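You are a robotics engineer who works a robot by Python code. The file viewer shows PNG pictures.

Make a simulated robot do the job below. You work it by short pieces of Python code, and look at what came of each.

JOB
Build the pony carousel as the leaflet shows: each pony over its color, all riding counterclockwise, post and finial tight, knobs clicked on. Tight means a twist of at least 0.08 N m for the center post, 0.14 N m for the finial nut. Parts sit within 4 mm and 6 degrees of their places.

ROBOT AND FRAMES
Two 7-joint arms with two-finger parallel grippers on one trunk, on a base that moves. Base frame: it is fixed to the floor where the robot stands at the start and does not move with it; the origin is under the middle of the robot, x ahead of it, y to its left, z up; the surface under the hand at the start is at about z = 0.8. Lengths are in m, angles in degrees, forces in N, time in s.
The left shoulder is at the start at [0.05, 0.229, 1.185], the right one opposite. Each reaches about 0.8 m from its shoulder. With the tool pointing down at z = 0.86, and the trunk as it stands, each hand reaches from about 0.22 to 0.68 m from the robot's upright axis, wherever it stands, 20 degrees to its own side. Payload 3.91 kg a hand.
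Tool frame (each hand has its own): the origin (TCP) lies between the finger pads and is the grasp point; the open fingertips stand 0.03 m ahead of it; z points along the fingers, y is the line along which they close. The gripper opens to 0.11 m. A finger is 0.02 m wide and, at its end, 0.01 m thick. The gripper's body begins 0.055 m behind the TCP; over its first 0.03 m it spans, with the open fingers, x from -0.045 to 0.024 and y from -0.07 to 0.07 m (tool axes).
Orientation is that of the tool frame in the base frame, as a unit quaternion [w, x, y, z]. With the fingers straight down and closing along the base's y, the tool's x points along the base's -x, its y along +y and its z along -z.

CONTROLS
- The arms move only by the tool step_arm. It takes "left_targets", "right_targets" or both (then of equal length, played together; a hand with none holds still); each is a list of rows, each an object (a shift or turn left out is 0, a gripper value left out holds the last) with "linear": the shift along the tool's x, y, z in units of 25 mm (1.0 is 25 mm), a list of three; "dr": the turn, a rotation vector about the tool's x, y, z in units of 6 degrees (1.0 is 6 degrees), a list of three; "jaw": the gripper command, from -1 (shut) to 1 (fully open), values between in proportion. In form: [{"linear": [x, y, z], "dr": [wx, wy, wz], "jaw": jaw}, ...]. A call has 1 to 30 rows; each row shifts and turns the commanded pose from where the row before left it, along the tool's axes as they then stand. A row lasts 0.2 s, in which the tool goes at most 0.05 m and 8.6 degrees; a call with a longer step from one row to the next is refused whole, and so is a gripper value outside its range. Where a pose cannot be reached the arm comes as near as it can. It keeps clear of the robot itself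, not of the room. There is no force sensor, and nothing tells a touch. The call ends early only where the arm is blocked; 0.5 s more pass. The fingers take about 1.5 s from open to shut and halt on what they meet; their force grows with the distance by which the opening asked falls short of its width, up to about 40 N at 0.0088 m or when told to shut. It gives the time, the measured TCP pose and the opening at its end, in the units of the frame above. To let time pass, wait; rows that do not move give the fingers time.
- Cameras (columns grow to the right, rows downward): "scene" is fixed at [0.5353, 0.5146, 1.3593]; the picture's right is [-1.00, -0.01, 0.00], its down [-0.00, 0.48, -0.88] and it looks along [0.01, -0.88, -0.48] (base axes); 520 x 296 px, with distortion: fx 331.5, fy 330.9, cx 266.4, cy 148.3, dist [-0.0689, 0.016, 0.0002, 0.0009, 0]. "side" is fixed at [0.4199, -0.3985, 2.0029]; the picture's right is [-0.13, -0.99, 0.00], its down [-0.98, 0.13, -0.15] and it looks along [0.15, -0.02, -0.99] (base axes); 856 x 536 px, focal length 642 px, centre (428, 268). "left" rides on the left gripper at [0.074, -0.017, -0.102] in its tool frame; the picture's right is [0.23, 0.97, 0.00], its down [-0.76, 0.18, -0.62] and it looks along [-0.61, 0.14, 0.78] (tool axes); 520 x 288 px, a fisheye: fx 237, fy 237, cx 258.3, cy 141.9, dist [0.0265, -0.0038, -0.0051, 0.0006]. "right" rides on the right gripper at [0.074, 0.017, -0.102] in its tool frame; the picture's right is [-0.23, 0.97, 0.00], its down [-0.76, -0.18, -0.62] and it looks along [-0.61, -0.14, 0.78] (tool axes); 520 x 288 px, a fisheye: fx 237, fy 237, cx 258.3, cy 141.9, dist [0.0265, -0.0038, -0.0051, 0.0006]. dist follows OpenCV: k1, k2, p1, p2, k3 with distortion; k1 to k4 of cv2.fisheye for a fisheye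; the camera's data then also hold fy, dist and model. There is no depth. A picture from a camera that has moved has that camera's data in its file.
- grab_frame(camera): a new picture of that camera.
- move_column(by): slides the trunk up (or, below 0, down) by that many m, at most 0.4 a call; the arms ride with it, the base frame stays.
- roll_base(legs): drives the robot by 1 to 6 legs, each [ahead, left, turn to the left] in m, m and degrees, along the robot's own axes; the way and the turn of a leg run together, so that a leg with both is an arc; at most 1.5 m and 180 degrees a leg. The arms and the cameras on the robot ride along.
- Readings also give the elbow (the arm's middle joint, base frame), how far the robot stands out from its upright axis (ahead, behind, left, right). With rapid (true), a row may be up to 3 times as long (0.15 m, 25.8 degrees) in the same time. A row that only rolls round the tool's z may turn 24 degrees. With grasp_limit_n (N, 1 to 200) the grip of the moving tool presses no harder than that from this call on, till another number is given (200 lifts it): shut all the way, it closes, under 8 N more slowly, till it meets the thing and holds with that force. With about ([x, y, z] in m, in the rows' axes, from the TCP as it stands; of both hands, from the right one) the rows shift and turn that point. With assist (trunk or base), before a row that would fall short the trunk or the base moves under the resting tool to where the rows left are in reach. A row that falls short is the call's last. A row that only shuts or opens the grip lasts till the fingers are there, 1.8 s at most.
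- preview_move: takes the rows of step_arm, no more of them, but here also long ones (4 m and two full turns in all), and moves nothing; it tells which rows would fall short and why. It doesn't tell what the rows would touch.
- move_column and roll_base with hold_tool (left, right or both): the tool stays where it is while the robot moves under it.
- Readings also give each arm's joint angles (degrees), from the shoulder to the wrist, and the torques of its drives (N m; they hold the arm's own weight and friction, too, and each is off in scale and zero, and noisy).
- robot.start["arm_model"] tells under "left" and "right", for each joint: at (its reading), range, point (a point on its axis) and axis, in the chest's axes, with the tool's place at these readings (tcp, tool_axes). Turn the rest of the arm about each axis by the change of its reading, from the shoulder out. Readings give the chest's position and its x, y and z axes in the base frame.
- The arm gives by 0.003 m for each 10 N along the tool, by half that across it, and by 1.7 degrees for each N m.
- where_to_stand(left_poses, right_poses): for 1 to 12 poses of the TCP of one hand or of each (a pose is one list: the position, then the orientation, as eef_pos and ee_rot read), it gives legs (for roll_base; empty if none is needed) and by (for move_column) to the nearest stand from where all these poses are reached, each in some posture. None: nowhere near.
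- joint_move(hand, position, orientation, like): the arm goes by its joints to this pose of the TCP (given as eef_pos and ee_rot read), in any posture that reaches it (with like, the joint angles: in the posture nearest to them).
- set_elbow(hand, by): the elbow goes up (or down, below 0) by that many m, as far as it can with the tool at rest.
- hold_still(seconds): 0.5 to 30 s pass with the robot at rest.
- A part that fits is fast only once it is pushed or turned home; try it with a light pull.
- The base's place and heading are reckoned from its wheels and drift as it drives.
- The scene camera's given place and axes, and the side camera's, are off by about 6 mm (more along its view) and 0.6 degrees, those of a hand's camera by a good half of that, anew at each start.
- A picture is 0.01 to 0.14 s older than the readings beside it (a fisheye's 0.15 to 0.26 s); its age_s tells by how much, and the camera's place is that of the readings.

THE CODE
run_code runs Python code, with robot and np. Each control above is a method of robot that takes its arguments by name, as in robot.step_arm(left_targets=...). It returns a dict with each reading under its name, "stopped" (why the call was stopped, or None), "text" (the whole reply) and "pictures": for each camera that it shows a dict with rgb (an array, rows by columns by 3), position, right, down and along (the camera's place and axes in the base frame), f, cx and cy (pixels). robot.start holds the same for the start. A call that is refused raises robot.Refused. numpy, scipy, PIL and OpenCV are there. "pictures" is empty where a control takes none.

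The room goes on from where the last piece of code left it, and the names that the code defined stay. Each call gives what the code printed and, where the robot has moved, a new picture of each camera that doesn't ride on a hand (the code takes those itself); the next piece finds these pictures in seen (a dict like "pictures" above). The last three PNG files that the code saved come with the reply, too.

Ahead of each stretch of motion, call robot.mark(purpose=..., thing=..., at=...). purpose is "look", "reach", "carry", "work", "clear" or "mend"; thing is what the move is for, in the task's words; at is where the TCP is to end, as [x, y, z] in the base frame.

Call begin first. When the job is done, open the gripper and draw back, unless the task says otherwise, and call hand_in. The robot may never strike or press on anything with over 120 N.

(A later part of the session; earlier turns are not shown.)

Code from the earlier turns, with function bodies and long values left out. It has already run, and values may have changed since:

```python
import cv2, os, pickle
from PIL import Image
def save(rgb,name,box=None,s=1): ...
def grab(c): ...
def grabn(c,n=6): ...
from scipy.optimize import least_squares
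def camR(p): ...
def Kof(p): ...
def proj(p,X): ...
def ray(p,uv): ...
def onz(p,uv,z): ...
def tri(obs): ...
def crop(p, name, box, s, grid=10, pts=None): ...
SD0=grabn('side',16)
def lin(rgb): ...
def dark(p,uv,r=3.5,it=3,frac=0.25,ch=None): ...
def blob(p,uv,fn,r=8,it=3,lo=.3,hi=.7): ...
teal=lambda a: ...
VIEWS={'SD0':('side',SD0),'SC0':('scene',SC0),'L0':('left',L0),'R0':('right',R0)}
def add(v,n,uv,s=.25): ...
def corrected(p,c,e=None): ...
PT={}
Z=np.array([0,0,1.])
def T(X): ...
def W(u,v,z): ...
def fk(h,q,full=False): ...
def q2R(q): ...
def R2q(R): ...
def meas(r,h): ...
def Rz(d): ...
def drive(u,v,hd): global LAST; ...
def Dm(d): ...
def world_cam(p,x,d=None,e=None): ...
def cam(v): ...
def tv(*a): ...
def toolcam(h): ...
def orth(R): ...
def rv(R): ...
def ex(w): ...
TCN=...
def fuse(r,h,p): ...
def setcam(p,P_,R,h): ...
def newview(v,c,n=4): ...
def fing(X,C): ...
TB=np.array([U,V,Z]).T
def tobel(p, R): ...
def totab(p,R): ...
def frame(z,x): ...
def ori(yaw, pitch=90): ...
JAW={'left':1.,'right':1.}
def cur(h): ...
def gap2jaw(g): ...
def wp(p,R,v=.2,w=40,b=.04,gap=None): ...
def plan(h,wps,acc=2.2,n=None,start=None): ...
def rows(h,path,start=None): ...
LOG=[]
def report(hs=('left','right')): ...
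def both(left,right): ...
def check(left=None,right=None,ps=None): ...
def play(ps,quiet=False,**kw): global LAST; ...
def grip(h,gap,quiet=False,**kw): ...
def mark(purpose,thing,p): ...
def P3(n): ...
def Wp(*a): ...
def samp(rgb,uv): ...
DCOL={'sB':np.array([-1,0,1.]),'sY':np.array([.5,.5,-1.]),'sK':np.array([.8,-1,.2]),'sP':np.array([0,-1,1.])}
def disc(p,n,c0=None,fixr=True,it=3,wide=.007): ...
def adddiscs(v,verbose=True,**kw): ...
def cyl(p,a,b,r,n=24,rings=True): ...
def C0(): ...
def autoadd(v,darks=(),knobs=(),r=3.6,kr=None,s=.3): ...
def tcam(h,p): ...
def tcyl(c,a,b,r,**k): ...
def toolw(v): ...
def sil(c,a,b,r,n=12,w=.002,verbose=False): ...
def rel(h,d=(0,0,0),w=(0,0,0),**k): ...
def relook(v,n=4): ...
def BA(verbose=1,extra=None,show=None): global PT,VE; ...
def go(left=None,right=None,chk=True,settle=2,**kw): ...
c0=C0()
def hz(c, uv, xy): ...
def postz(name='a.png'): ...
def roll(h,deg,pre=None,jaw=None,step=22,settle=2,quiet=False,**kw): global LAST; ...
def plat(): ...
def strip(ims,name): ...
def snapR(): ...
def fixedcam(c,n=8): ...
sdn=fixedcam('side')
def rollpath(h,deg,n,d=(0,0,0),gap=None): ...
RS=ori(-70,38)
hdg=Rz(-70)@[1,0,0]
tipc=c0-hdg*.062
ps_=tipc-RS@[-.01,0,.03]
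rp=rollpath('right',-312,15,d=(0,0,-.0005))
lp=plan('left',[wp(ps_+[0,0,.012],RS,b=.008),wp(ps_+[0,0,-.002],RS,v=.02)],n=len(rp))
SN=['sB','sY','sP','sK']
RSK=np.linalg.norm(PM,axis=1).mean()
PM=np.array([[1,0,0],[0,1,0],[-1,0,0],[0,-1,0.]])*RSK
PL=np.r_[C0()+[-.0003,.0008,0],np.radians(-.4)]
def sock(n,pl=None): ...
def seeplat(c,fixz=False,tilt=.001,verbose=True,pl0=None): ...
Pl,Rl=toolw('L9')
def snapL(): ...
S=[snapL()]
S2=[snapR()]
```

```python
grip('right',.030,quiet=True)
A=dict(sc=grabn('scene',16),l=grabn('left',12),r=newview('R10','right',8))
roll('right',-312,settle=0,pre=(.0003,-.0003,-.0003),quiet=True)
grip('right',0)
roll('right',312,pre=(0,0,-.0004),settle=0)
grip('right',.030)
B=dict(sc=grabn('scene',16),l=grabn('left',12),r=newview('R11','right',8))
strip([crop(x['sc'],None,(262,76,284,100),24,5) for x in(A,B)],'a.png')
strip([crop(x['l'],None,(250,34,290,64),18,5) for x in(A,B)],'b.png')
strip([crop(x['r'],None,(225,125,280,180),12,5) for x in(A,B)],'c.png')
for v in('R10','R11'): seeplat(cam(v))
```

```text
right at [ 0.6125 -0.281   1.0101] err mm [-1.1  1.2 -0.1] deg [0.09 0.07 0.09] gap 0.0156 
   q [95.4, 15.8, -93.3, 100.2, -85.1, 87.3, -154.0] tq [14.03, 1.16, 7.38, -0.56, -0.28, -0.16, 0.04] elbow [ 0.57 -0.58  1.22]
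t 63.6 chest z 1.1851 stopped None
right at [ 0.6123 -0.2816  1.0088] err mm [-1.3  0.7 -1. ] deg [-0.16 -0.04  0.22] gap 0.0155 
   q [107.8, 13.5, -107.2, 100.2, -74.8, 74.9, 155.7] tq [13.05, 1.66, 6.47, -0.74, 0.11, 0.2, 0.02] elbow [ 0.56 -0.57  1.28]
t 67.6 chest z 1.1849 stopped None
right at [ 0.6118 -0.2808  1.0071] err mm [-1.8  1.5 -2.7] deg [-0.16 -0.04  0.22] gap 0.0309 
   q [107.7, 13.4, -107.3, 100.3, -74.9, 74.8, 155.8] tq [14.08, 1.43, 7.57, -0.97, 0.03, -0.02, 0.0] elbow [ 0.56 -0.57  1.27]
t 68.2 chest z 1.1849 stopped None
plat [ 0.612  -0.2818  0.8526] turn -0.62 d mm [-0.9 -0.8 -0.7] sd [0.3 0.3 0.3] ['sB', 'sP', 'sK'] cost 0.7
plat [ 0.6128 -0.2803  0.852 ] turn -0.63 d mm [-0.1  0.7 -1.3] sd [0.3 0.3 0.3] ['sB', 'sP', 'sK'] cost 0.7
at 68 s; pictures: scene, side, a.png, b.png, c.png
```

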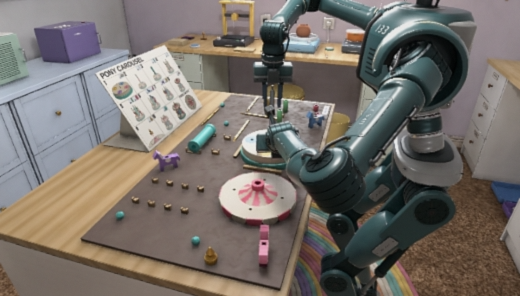

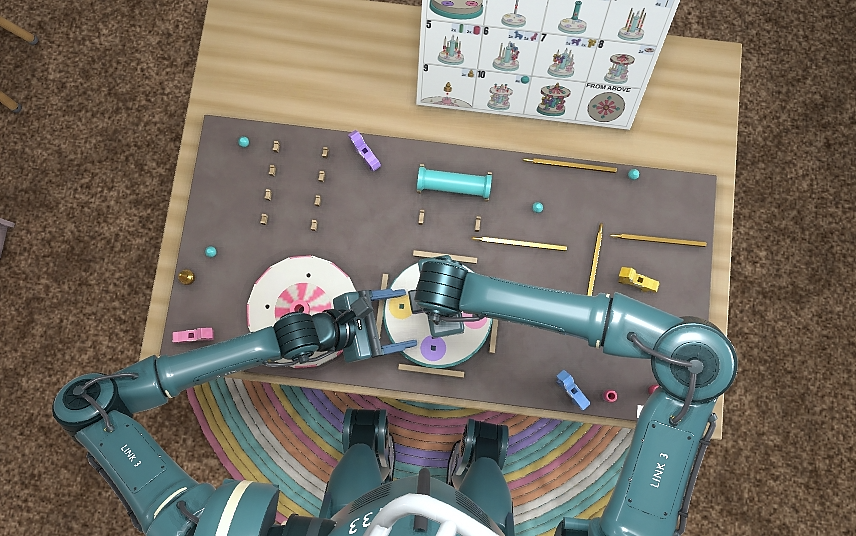

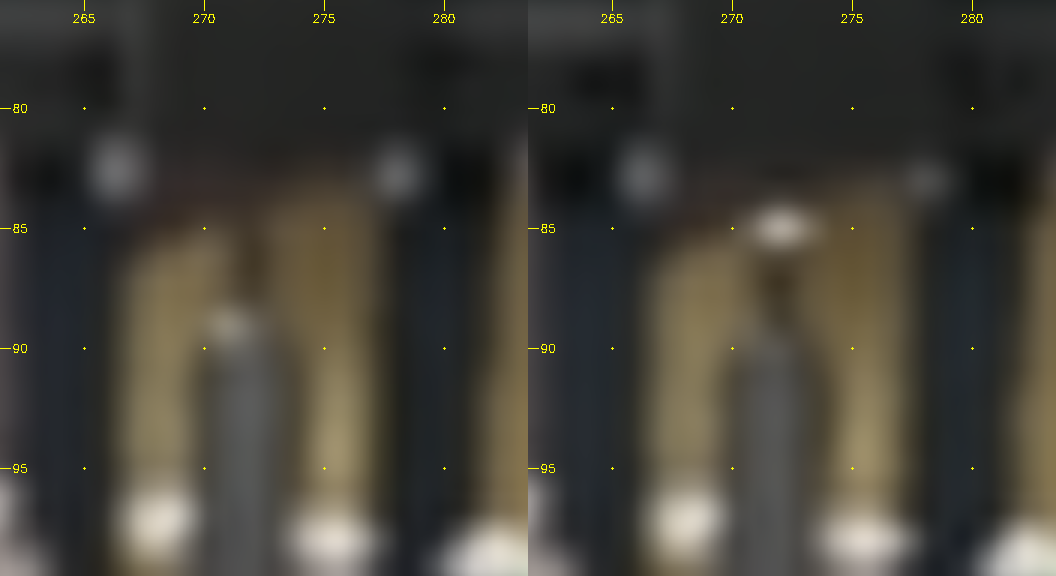

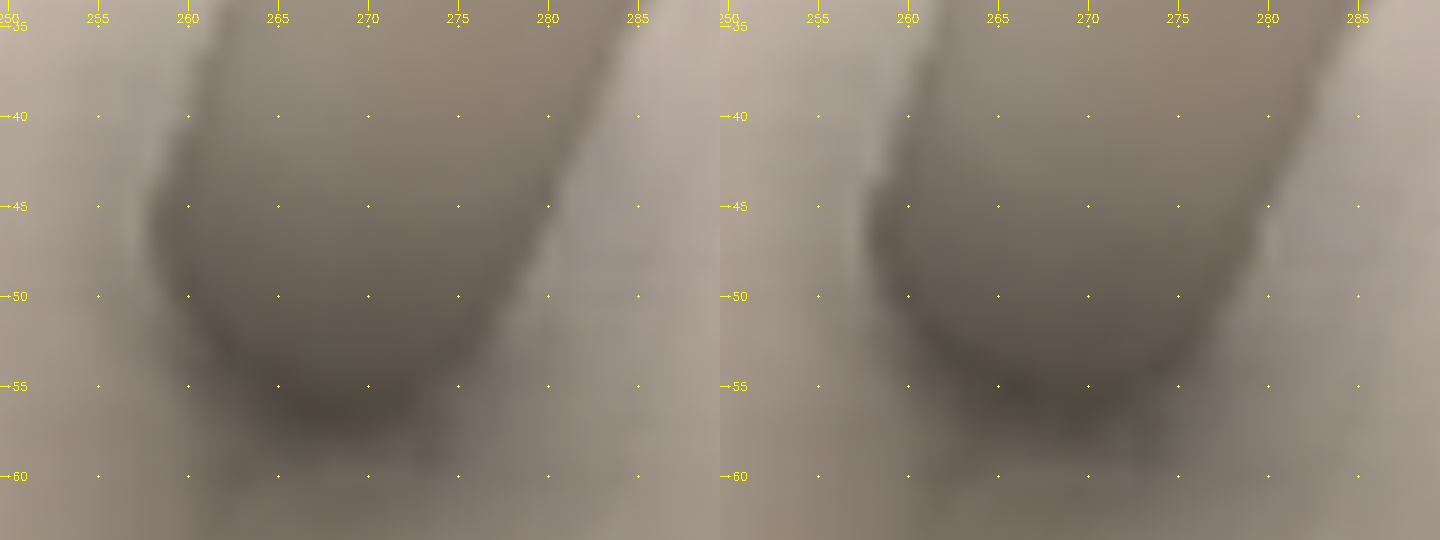

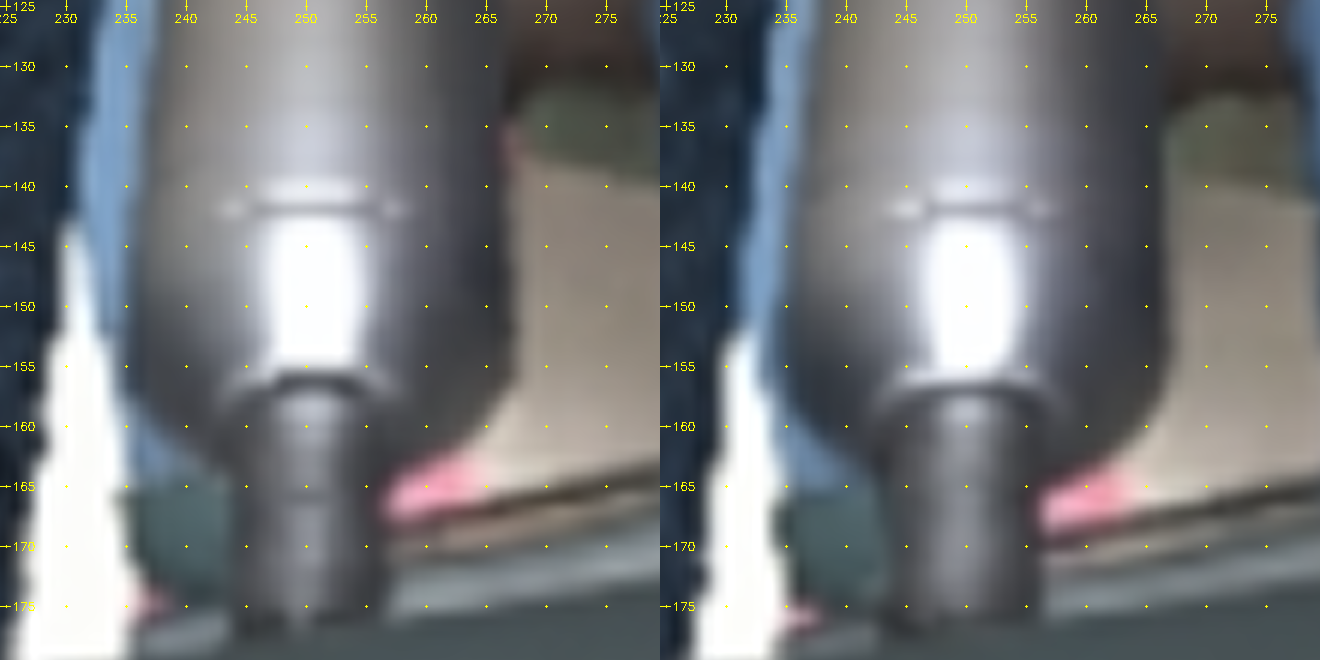

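```python
def ringrow(p):
    g=p['rgb'].astype(float).mean(2)[:,248:253].mean(1); i=np.arange(152,161); d=-(g[i+1]-g[i-1]); d=np.clip(d-.3*d.max(),0,None); return (d*i).sum()/d.sum()
for v in('R8','R10','R11'):
    c=cam(v); pl=seeplat(c,verbose=False,tilt=.003); row=ringrow(c)
    # redo with tilt included
    ob=[(n,disc(c,n,TB@sock(n))) for n in('sB','sP','sK')]
    ax=[sil(c,pl[:3]+[0,0,.01],pl[:3]+[0,0,.08],.0079,6)[1][:,1].mean()]
    pl=seeplat(c,verbose=False,tilt=.0003); d=pl[:3]-T(c['position']); d[2]=0; d/=np.linalg.norm(d)
    print(v,'row',round(row,2),'cam above',(T(c['position'])-pl[:3]).round(4),'ring height',round(hz(c,(250.5,row),pl[:3]-d*.003)-pl[2],4),ax)
a,b=[x['l']['rgb'].astype(np.float32).mean(2) for x in(A,B)]
for box in((255,36,284,54),(180,0,215,30),(320,75,355,105)):
    x0,y0,x1,y1=box; M=np.eye(2,3,dtype=np.float32)
    try: print(box,cv2.findTransformECC(a[y0:y1,x0:x1].copy(),b[y0:y1,x0:x1].copy(),M,cv2.MOTION_TRANSLATION,(3,100,1e-6),None,1)[1][:,2])
    except Exception as e: print(e)
c=cam('L9'); c['rgb']=B['l']['rgb']; pl=seeplat(c)
crop(c,'a.png',(250,34,290,64),24,5,pts=cyl(c,pl[:3],pl[:3]+[0,0,.0001],.0079,2))
```

```text
R8 row 152.0 cam above [ 0.0013 -0.0733  0.2586] ring height 0.1788 [np.float64(0.00013994801806833552)]
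R10 row 155.29 cam above [ 0.001  -0.075   0.2576] ring height 0.1776 [np.float64(-5.557463508673617e-05)]
R11 row 156.02 cam above [ 0.0013 -0.0749  0.257 ] ring height 0.1772 [np.float64(0.0001283784097150191)]
(255, 36, 284, 54) [-0.4426344  1.5466139]
(180, 0, 215, 30) [-0.11073366 -0.06066701]
(320, 75, 355, 105) [-0.05173465 -0.07308389]
plat [ 0.6121 -0.2817  0.8542] turn -0.82 d mm [-0.7 -0.6  1. ] sd [0.2 0.2 0.2] ['sB', 'sY', 'sP', 'sK'] cost 0.3
at 68 s; pictures: a.png
```

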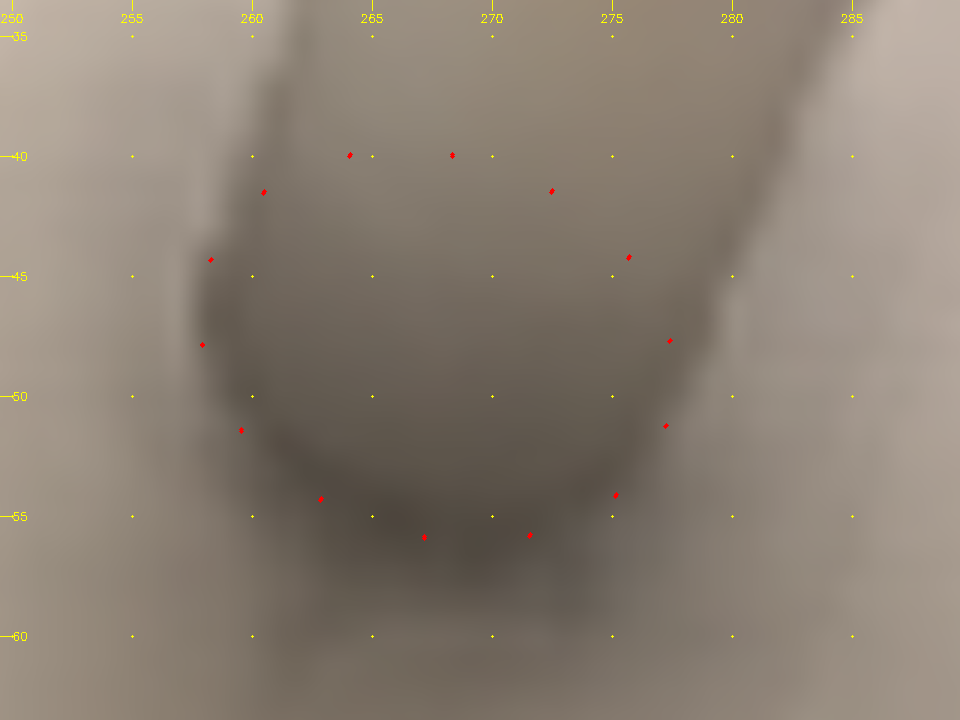

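```python
def ring(v):
    c=cam(v); row=ringrow(c); pl=seeplat(c,verbose=False,tilt=.0003); d=pl[:3]-T(c['position']); d[2]=0; d/=np.linalg.norm(d)
    print(v,'row',round(row,2),'cam above',(T(c['position'])-pl[:3]).round(4),'ring height',round(hz(c,(250.5,row),pl[:3]-d*.003)-pl[2],4))
roll('right',-312,settle=0,quiet=True)
grip('right',0,grasp_limit_n=21)
roll('right',312,settle=0)
seeplat(relook('L9'))
grip('right',.030)
C_=dict(sc=grabn('scene',16),l=grabn('left',12),r=newview('R12','right',8)); ring('R12')
strip([crop(x['sc'],None,(262,76,284,100),18,5) for x in(A,B,C_)],'a.png')
strip([crop(x['r'],None,(230,130,272,180),11,5) for x in(A,B,C_)],'c.png')
```

```text
right at [ 0.6119 -0.2819  1.0096] err mm [-1.7  0.3 -0.2] deg [ 0.09  0.07 -0.01] gap 0.015 
   q [95.7, 15.8, -93.5, 100.2, -84.9, 87.0, -154.0] tq [14.2, 1.71, 6.9, -0.89, -0.27, 0.33, 0.03] elbow [ 0.57 -0.58  1.22]
t 73.1 chest z 1.1836 stopped None
right at [ 0.6123 -0.283   1.0101] err mm [-1.3 -0.8  0.3] deg [-0.31 -0.09 -0.11] gap 0.015 
   q [107.9, 13.3, -107.4, 99.9, -74.5, 74.8, 155.8] tq [13.27, 1.58, 6.6, -1.58, -0.12, -0.19, 0.17] elbow [ 0.56 -0.57  1.27]
t 76.8 chest z 1.1862 stopped None
plat [ 0.6123 -0.2815  0.8542] turn -0.82 d mm [-0.6 -0.5  1. ] sd [0.2 0.2 0.2] ['sB', 'sY', 'sP', 'sK'] cost 0.2
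right at [ 0.6122 -0.2815  1.0081] err mm [-1.4  0.7 -1.7] deg [-0.31 -0.09 -0.11] gap 0.0302 
   q [107.8, 13.3, -107.4, 100.1, -74.7, 74.7, 156.0] tq [14.12, 1.77, 7.4, -1.11, 0.05, 0.02, 0.04] elbow [ 0.56 -0.57  1.27]
t 77.3 chest z 1.1861 stopped None
R12 row 153.96 cam above [ 0.0013 -0.0737  0.2575] ring height 0.1773
at 77 s; pictures: scene, side, a.png, c.png
```

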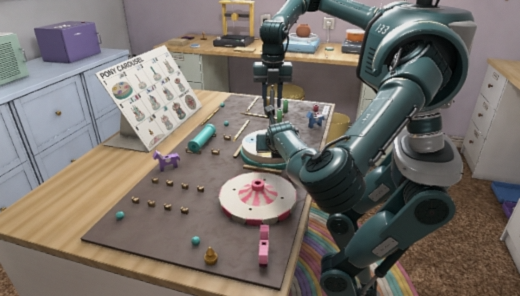

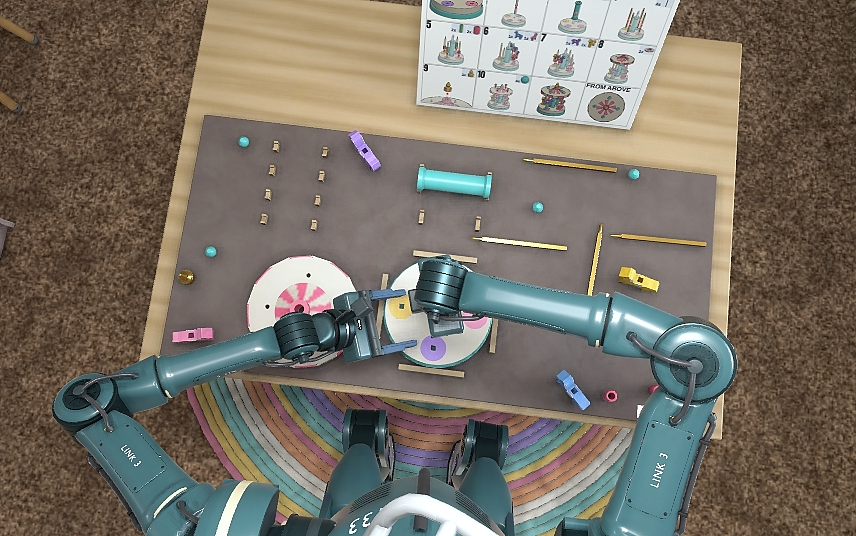

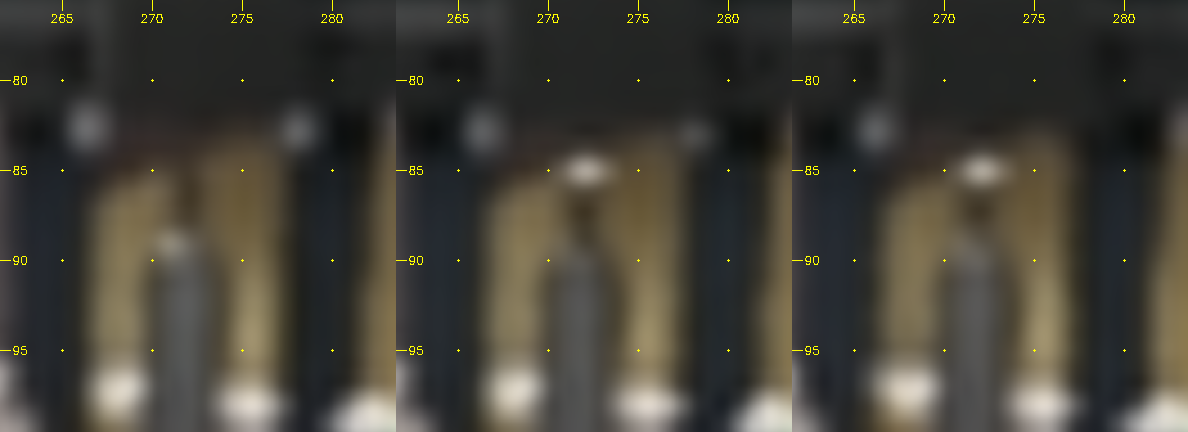

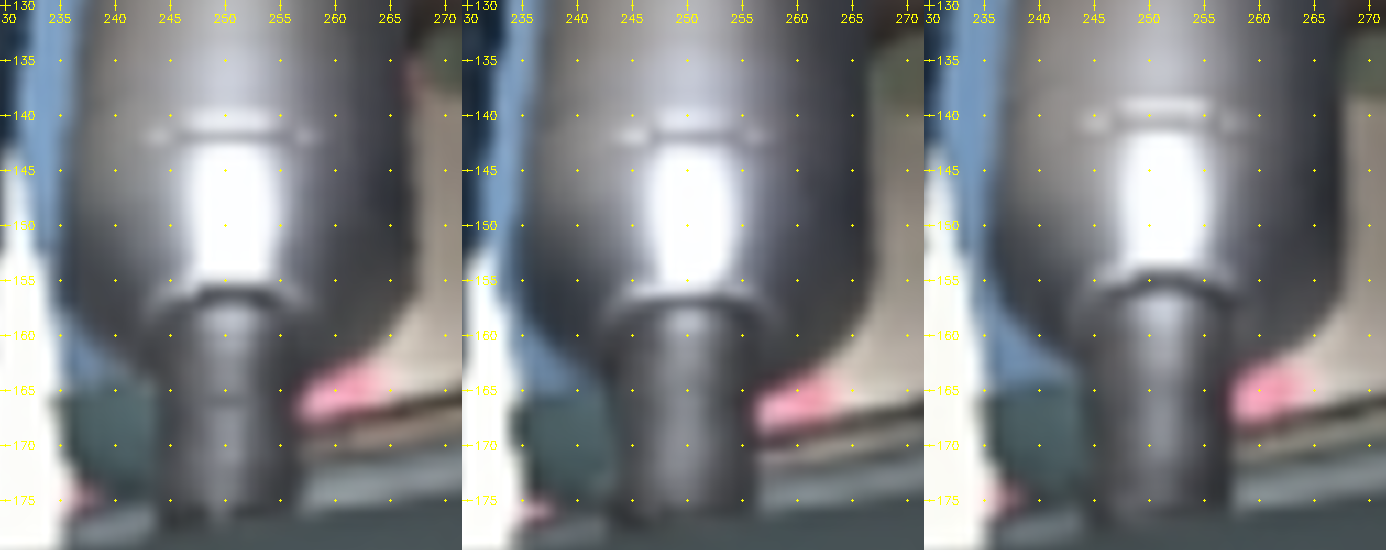

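```python
PL=np.array([.6125,-.2813,.8533,np.radians(-.72)]); ZM=.8072
def boxpts(x,y,z,d=.012):
    g=[np.linspace(a,b,max(2,int(abs(b-a)/d)+2)) for a,b in(x,y,z)]; G=np.stack(np.meshgrid(*g,indexing='ij'),-1).reshape(-1,3)
    on=np.any([(np.isclose(G[:,i],a)|np.isclose(G[:,i],b)) for i,(a,b) in enumerate((x,y,z))],0); return G[on]
def handpts(h,g):
    o={}; o['finger']=np.concatenate([boxpts((-.01,.01),(s*g/2,s*(g/2+t)),z,.006) for s in(1,-1) for t,z in((.010,(.005,.03)),(.016,(-.055,.005)))])
    o['body']=np.r_[boxpts((-.026,.024),(-.072,.072),(-.115,-.055),.008),boxpts((-.052,-.02),(-.025,.025),(-.115,-.06),.008)]
    cp,cR=TCN[h]; o['camera']=np.r_[boxpts((-.018,.018),(-.018,.018),(-.035,.004),.008)@cR.T+cp,boxpts((.03,.075),(cp[1]-.012,cp[1]+.012),(-.15,-.115),.008)]
    A=np.linspace(0,6.283,24,endpoint=False); o['wrist']=np.array([[.047*np.cos(a),.047*np.sin(a),z] for a in A for z in np.linspace(-.24,-.115,9)])
    return o
OB={}   # upright cylinders: u,v,r,z0,z1
def setobs():
    c=PL[:3]; OB['base']=(c[0],c[1],.098,.8,c[2]); OB['post']=(c[0],c[1],.008,.85,c[2]+.194)
setobs()
OB['canopy']=(.585,-.036,.103,.8,.830); OB['hub']=(.585,-.036,.018,.8,.866); OB['cone']=(.585,-.036,.04,.8,.845)
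for n,r,zt in(('g1',.01,.865),('g2',.01,.865),('r1',.011,.835),('r2',.011,.835),('k1',.01,.827),('k2',.01,.827),('k3',.01,.827),('k4',.01,.827),('hB',.042,.872),('hY',.042,.872),('hK',.042,.872),('hP',.042,.872)):
    u,v,_=T(PT[n]); OB[n]=(u,v,r,.8,zt)
OB['finial']=(.62,.187,.015,.8,.85)
def clear(h,path,skip=(),held=None,lim=.02,g0=None):
    best={}; prev=cur(h); 
    for k,(p,R,j) in enumerate(path):
        g=max((j+1)*.055,g0 or 0); H=handpts(h,g)
        if held is not None: H['held']=held
        for f in(.33,.67,1):
            pp=prev[0]+f*(p-prev[0]); RR_=prev[1]@ex(f*rv(prev[1].T@R))
            for part,X in H.items():
                Xw=X@RR_.T+pp; ds={'mat':Xw[:,2].min()-ZM}
                ds['leaflet']=((1.017-Xw[:,0])*.77+(Xw[:,2]-.8)*.64).min()
                for n,(u,v,r,z0,z1) in OB.items():
                    if n in skip: continue
                    a=np.hypot(Xw[:,0]-u,Xw[:,1]-v)-r; b=np.maximum(Xw[:,2]-z1,z0-Xw[:,2]); ds[n]=(np.hypot(np.maximum(a,0),np.maximum(b,0))+np.minimum(np.maximum(a,b),0)).min()
                for n,d in ds.items():
                    if d<lim and d<best.get((part,n),(9,))[0]: best[(part,n)]=(d,k)
        prev=(p,R)
    print(h,'clearances:',{f'{a}-{b}':(round(d*1e3),k) for (a,b),(d,k) in best.items()}); return best
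print('sleeve R',tv(('SD0',(490.4,185.6)),('R1',(427.6,137)))); print('sleeve L',tv(('SD0',(417.6,178)),('SC0',(193.3,146.2))))
SLa,SLb=np.array([.8568,-.2133,.8345]),np.array([.8583,-.3495,.8345])
tdir=(SLb-SLa)/np.linalg.norm(SLb-SLa); b=np.radians(27)
Rs=frame(np.sin(b)*np.array([1,0,0])-np.cos(b)*Z,tdir); Rs=frame(np.cross(tdir,Rs[:,1]),tdir)
ps_=SLa+tdir*.078-Rs[:,2]*.021
p0,R0_=cur('left'); q0,Q0=cur('right')
lw=[wp(p0+[-.005,.02,.05],R0_,v=.12,b=.03),wp([.72,-.18,.96],ori(-70,55),gap=.048,b=.06),wp(ps_-Rs[:,2]*.06,Rs)]
rw=[wp(q0+[0,0,.10],Q0,v=.15,b=.02),wp([.60,-.37,1.11],ori(0,60),gap=.08,b=.08),wp([.555,-.45,1.04],ori(70,8))]
ps=both(lw,rw); clear('left',ps['left']); clear('right',ps['right']); check(ps=ps)
from scipy.spatial.distance import cdist
def mutual(ps):
    N=len(next(iter(ps.values()))); m=(9,0)
    for k in range(N):
        X=[]
        for h in('left','right'):
            p,R,j=ps[h][k] if h in ps else (*cur(h),JAW[h]); X.append(np.concatenate(list(handpts(h,(j+1)*.055).values()))[::3]@R.T+p)
        m=min(m,(cdist(*X).min(),k))
    print('hands apart',round(m[0]*1e3),'at row',m[1])
mutual(ps)
```

```text
sleeve R (array([ 0.8584, -0.3505,  0.8345]), [[-0.35, 0.4], [-0.18, 0.34]])
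sleeve L (array([ 0.857 , -0.2142,  0.8353]), [[0.01, 0.05], [-0.03, -0.01]])
left clearances: {'finger-base': (-2, 0)}
right clearances: {'finger-post': (6, 0), 'body-post': (20, 0)}
27 rows: right hand would fall short: row 18, 19, 20, 21, 22, 23, 24, 25, 26 (row 18: joint 4 at its end (1 is at the shoulder); short by 0.01 m and 7.0 degrees; another posture of the arm reaches the last pose; with assist the robot looks for a place from which the rows are in reach)
hands apart 65 at row 0
at 77 s; pictures: scene, side
```

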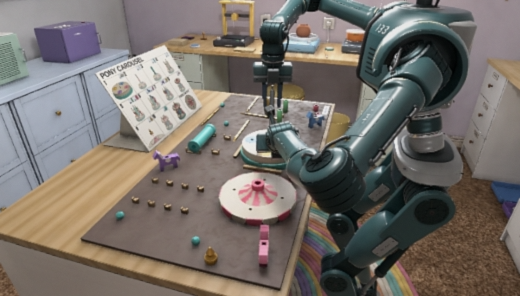

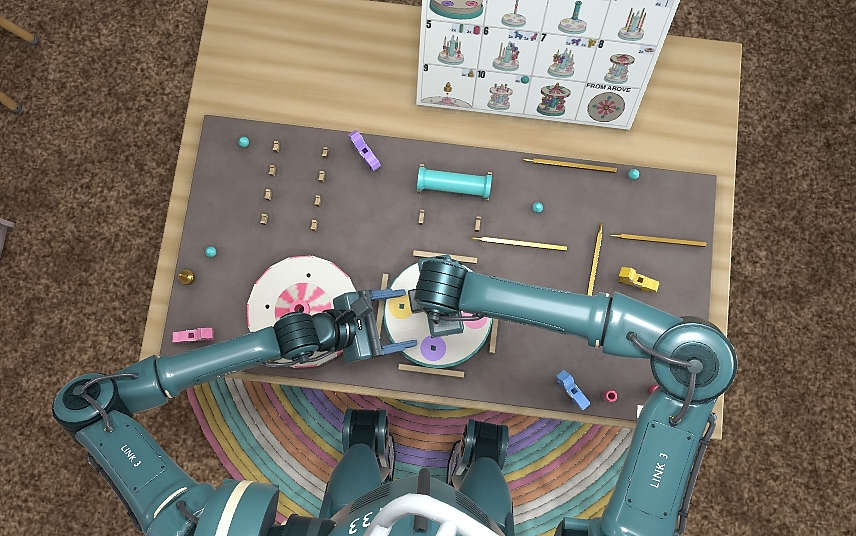

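```python
rw=[wp(q0+[0,0,.10],Q0,v=.15,b=.02),wp([.64,-.38,1.11],ori(5,65),gap=.08,b=.08),wp([.64,-.46,1.05],ori(90,12))]
ps=both(lw,rw); clear('right',ps['right']); mutual(ps)
mark('reach','sleeve',ps_)
go(lw,rw)
newview('L13','left');newview('R13','right'); seeplat(cam('L13')); seeplat(cam('R13'))
c=cam('L13'); sil(c,SLa+tdir*.02,SLa+tdir*.09,.018,8,w=.004,verbose=True)
crop(c,'a.png',(0,0,520,200),3,20,pts=np.r_[cyl(c,SLa,SLb,.018)])
c=cam('R13'); crop(c,'b.png',(0,0,520,200),3,20,pts=cyl(c,PL[:3],PL[:3]+[0,0,.177],.008))
```

```text
right clearances: {'finger-post': (6, 0), 'body-post': (20, 0)}
hands apart 65 at row 0
29 rows: every row is in reach
left at [ 0.8208 -0.2924  0.9068] err mm [-0.  -0.7  0.1] deg [-0.27  0.02  0.33] gap 0.0481 
   q [79.7, 4.3, -94.7, 62.3, -121.4, 67.5, -24.0] tq [14.59, -0.28, 5.86, 0.54, -0.4, -0.31, 0.06] elbow [ 0.56 -0.05  1.13]
right at [ 0.6391 -0.4602  1.0501] err mm [-0.9 -0.2  0.1] deg [-0.13  0.16 -0.53] gap 0.08 
   q [69.8, 69.9, -82.9, 104.0, -17.4, 53.3, -93.2] tq [11.0, 3.3, 7.92, 1.38, 0.5, -0.02, 0.06] elbow [ 0.39 -0.8   1.15]
t 84.0 chest z 1.1845 stopped None
plat [ 0.613  -0.2815  0.8542] turn -0.65 d mm [ 0.5 -0.2  0.9] sd [0.6 0.5 0.9] ['sB', 'sY'] cost 0.1
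plat [ 0.6136 -0.2813  0.8549] turn -0.88 d mm [ 1.1 -0.   1.6] sd [0.3 0.5 0.6] ['sB', 'sY', 'sP', 'sK'] cost 1.1
dir [-0.94 -0.01 -0.35] off [-2.5 -0.9  1.7  0.2 -0.4 -0.9 -0.8 -3. ] r [18.9 18.8 17.1 15.7 15.1 17.1 16.3 18.5] g [23.  3.  3.  3.  8.  7.  6.  4.]
at 84 s; pictures: scene, side, a.png, b.png
```

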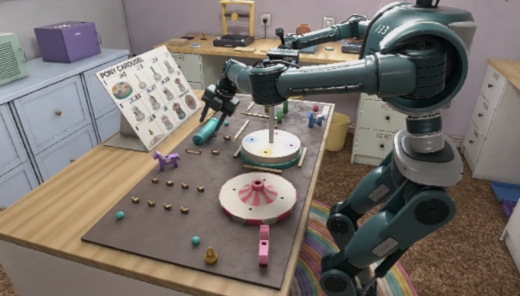

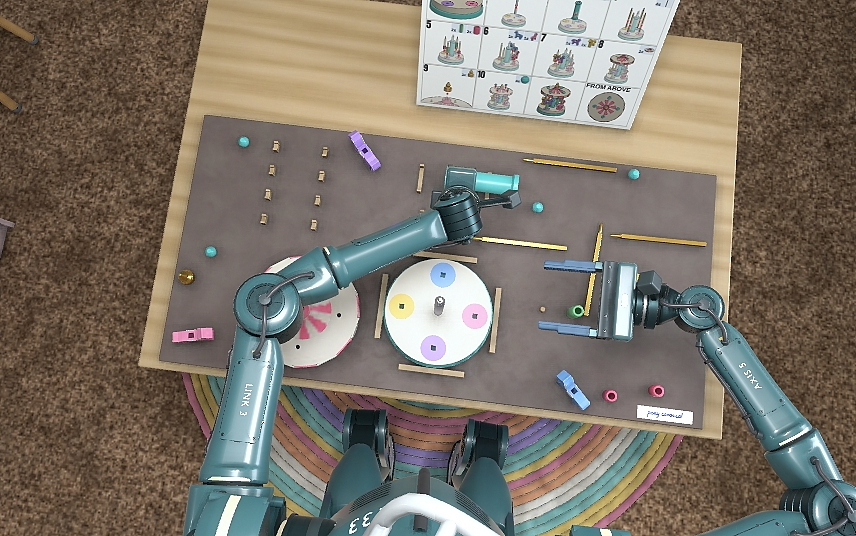

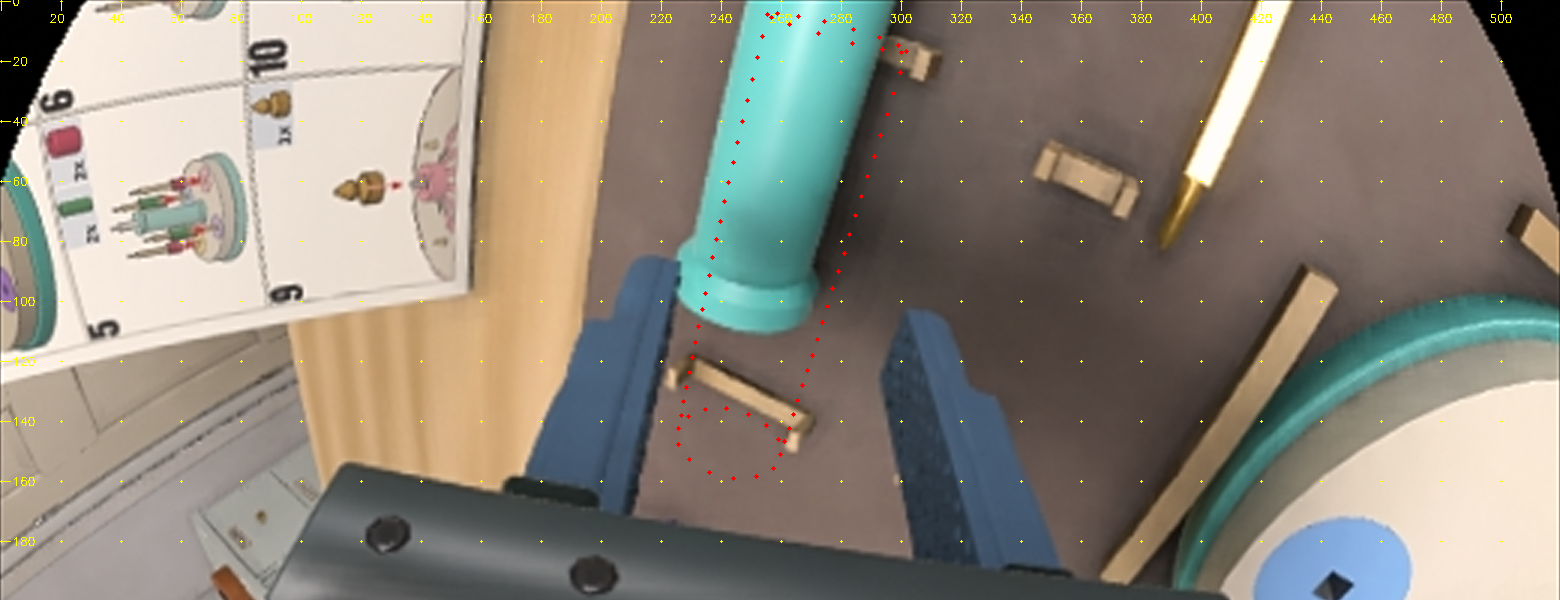

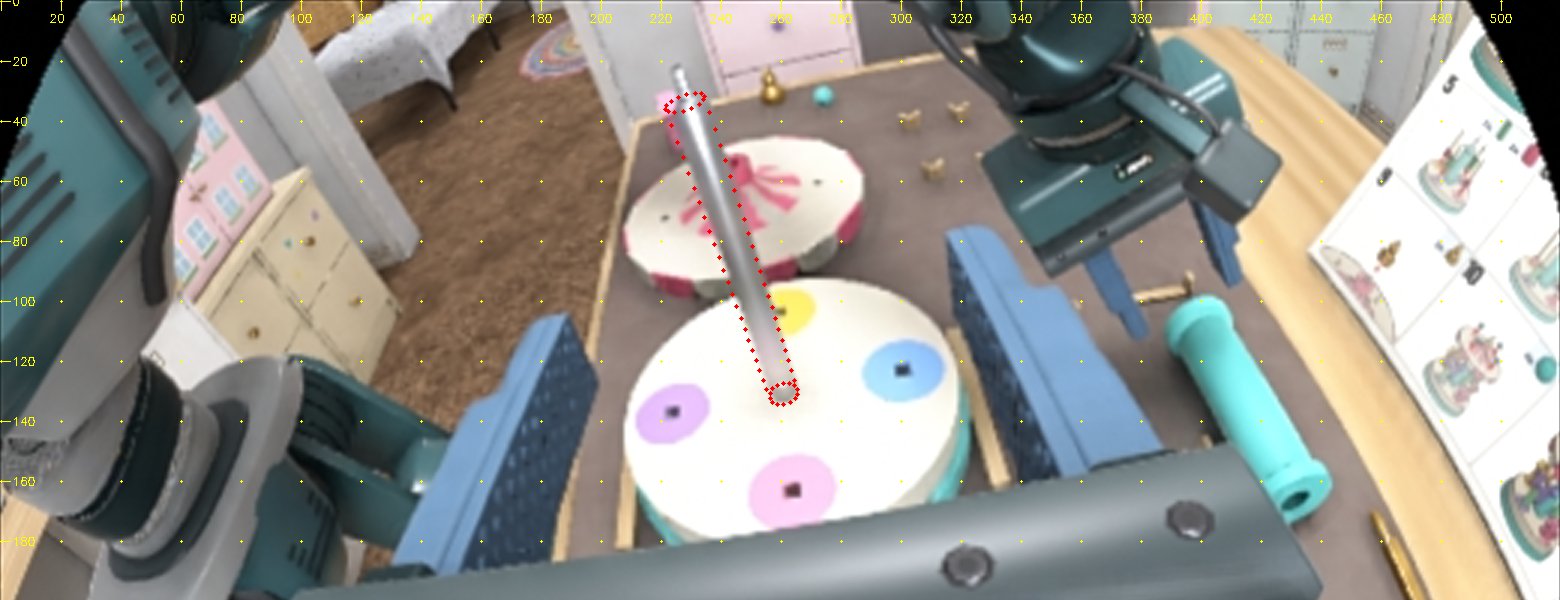

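```python
sdn=fixedcam('side'); scn=fixedcam('scene')
crop(sdn,'a.png',(405,150,545,240),9,10)
d=np.abs(sdn['rgb'].astype(int)-SD0['rgb']).max(2); Image.fromarray(np.clip(d*3,0,255).astype(np.uint8)[100:440,130:740]).resize((1220,680)).save('b.png')
strip([crop(cam('R13'),None,(375,85,460,185),7,10),crop(scn,None,(180,105,240,165),700/60,10)],'c.png')
```

```text
at 84 s; pictures: a.png, b.png, c.png
```

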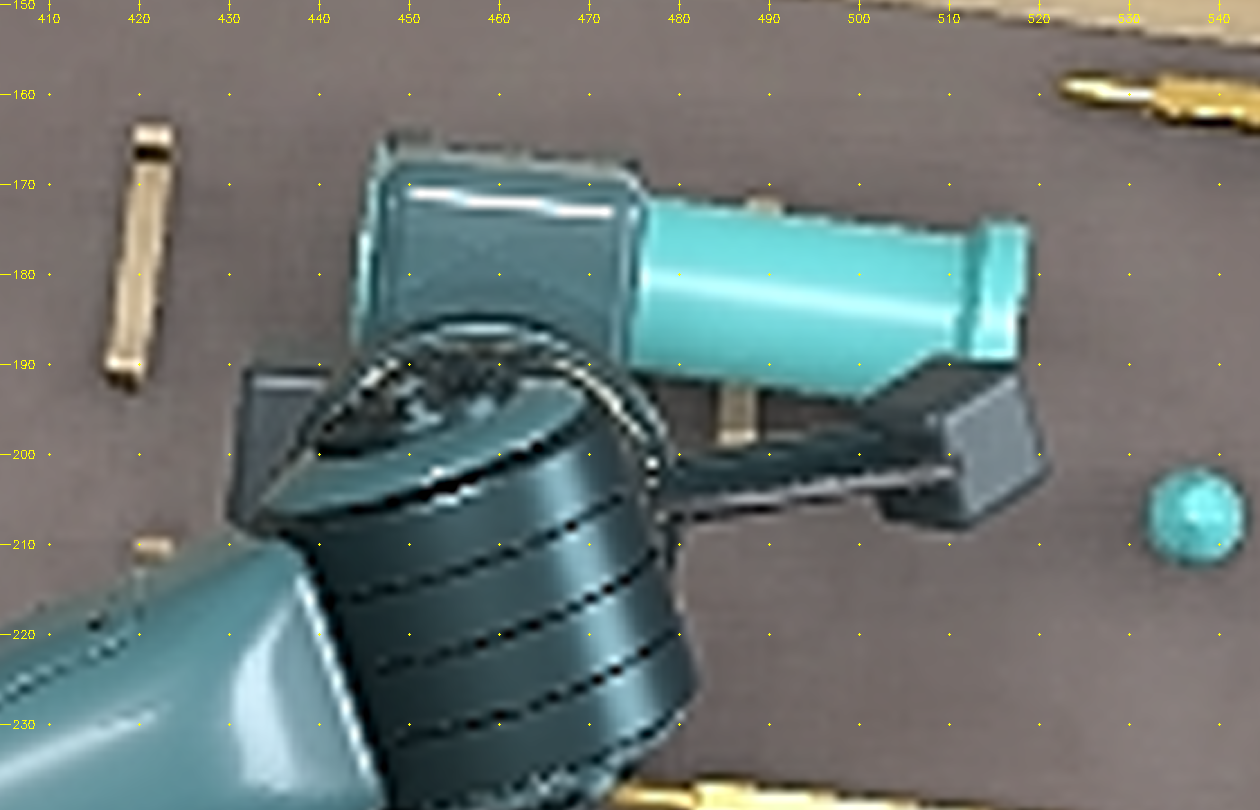

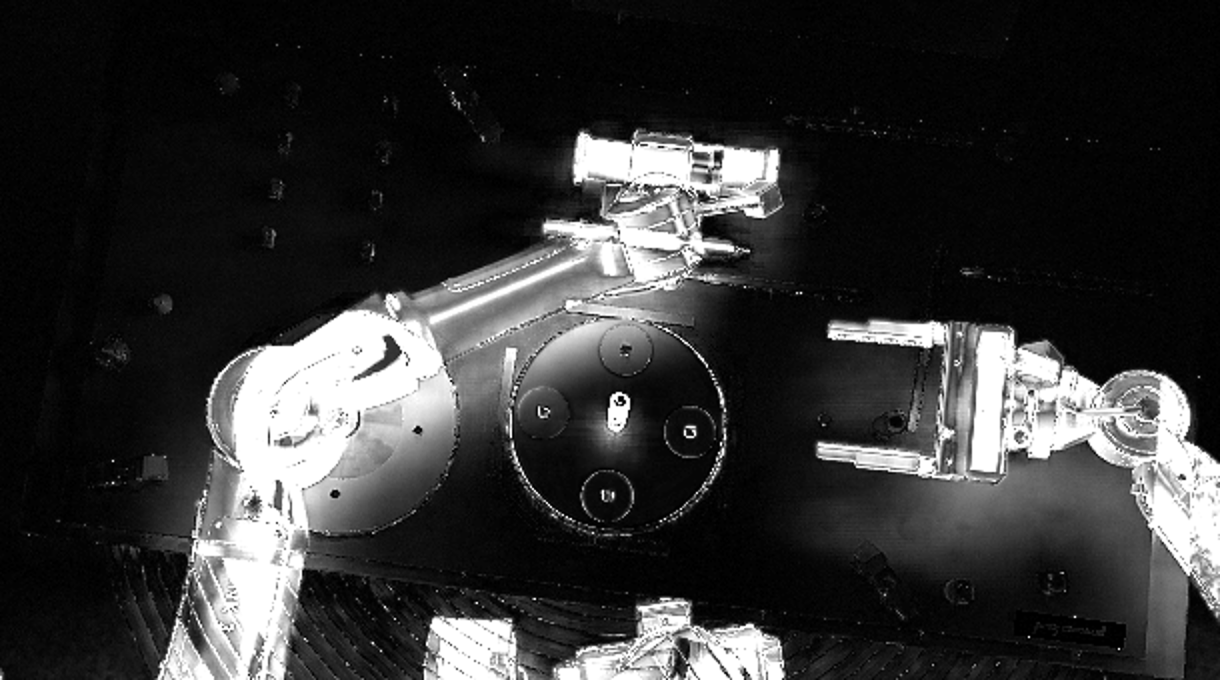

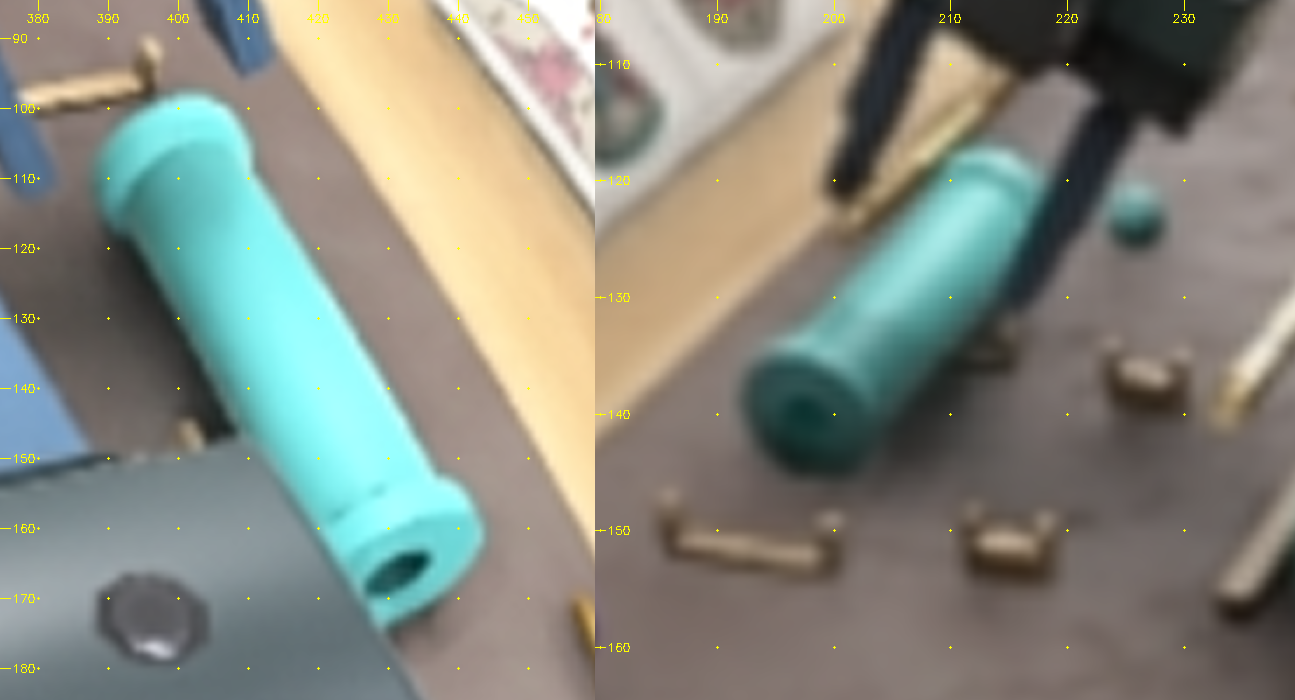

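```python
VIEWS['SDn']=('side',grabn('side',4));VIEWS['SCn']=('scene',grabn('scene',4))
eR=tv(('SDn',(518,185.6)),('R13',(431,166.4))); print(eR)
c=cam('L13')
def f(x):
    a,b=x[:3],x[3:]; r=[(proj(cam('R13'),TB@b)[0]-(431,166.4))/.5,(proj(cam('SDn'),TB@b)[0]-(518,185.6))/.7,(proj(cam('SCn'),TB@a)[0]-(197.8,140))/.4,[(np.linalg.norm(b-a)-.1365)/.0005]]
    # centre line in the left picture
    for uv in((249.5,80),(259.4,40),(272,2)):
        d=T(ray(c,uv)[0]); n=np.cross(d,b-a); r.append([(a-T(c['position']))@n/np.linalg.norm(n)/.0007])
    return np.concatenate(r)
g=c['rgb'].astype(float); F=teal(g)
for row in(2,20,40,60,80): xs=np.where(F[row,200:320]>.06)[0]+200; print(row,xs.min(),xs.max(),(xs.min()+xs.max())/2)
s=least_squares(f,np.r_[SLa+[0,-.05,-.005],SLb+[0,-.05,0]],x_scale=.001); print(s.x.round(4),s.fun.round(1))
SLa,SLb=s.x[:3],s.x[3:]; tdir=(SLb-SLa)/np.linalg.norm(SLb-SLa)
sil(c,SLa+tdir*.02,SLa+tdir*.085,.018,8,w=.004,verbose=True)
crop(c,'a.png',(200,0,320,130),7,10,pts=np.r_[cyl(c,SLa,SLb,.018,rings=False),cyl(c,SLa,SLa+tdir*.008,.0215,2)])
```

```text
(array([ 0.8637, -0.4015,  0.8383]), [[-0.25, 0.31], [0.45, 0.04]])
2 249 297 273.0
20 244 291 267.5
40 240 285 262.5
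60 235 279 257.0
80 229 272 250.5
[ 0.8683 -0.2656  0.8312  0.8632 -0.4017  0.8388] [ 0.8  0.  -0.2  0.7 -1.8 -0.6 -0.2  0.4  1.4 -0.6]
dir [-0.92  0.01 -0.39] off [1.2 1.2 1.1 1.1 0.8 0.7 0.8 1.1] r [17.9 17.9 17.9 17.8 17.8 17.8 17.8 17.3] g [51. 42. 44. 52. 46. 45. 52. 39.]
at 84 s; pictures: a.png
```

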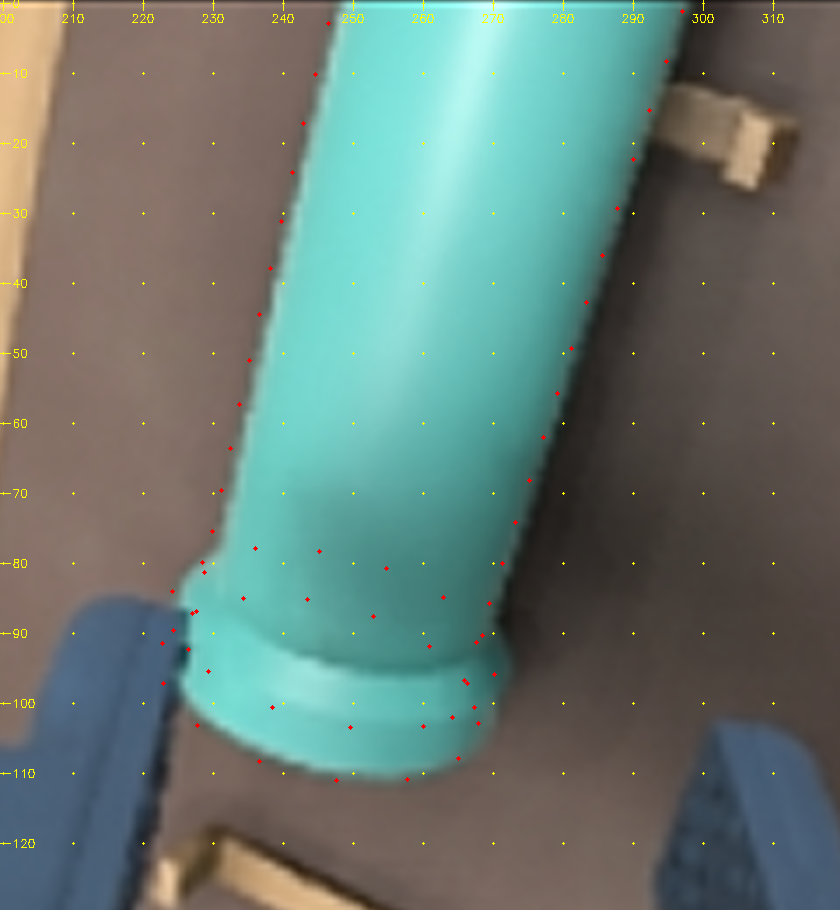

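```python
SLa,SLb=np.array([.8673,-.2656,.8302]),np.array([.8624,-.4017,.8384]); tdir=(SLb-SLa)/np.linalg.norm(SLb-SLa)
Rs=frame(np.sin(b_:=np.radians(27))*np.array([1,0,0])-np.cos(b_)*Z,tdir); Rs=frame(np.cross(tdir,Rs[:,1]),tdir)
ps_=SLa+tdir*.059-Rs[:,2]*.0225
lw=[wp(ps_-Rs[:,2]*.035,Rs,v=.1,b=.012),wp(ps_,Rs,v=.06)]
clear('left',plan('left',lw)); mark('reach','sleeve',ps_)
go(lw,settle=0)
grip('left',0,grasp_limit_n=25)
newview('L14','left'); c=tcam('left',VIEWS['L14'][1])
sil(c,TB.T@[.015,0,.0225],TB.T@[.06,0,.0225],.018,6,w=.004,verbose=True)
crop(c,'a.png',(150,0,370,190),5,10,pts=tcyl(c,[-.059,0,.0225],[.0775,0,.0225],.018))
```

```text
left clearances: {'finger-mat': (4, 6)}
7 rows: every row is in reach
left at [ 0.8563 -0.3217  0.8542] err mm [1.3 1.1 0.5] deg [0.13 0.2  0.18] gap 0.0481 
   q [73.4, -8.9, -93.2, 34.3, -117.8, 55.2, -39.2] tq [14.8, -2.2, 3.98, 0.4, -0.15, -0.53, 0.0] elbow [ 0.55 -0.12  1.1 ]
t 85.9 chest z 1.1845 stopped None
left at [ 0.856  -0.3219  0.8545] err mm [1.  0.9 0.8] deg [-0.18 -0.01  0.19] gap 0.0434 
   q [73.4, -8.4, -93.2, 35.2, -117.9, 55.0, -38.7] tq [14.9, -1.77, 3.74, 0.71, -0.28, -0.48, 0.11] elbow [ 0.55 -0.12  1.1 ]
t 86.6 chest z 1.1845 stopped None
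dir [-0.25  0.95 -0.15] off [-0.1 -0.1  0.   0.1  0.2  0.3] r [18.  17.9 18.  17.9 18.  17.9] g [55. 39. 47. 40. 39. 27.]
at 87 s; pictures: scene, side, a.png
```

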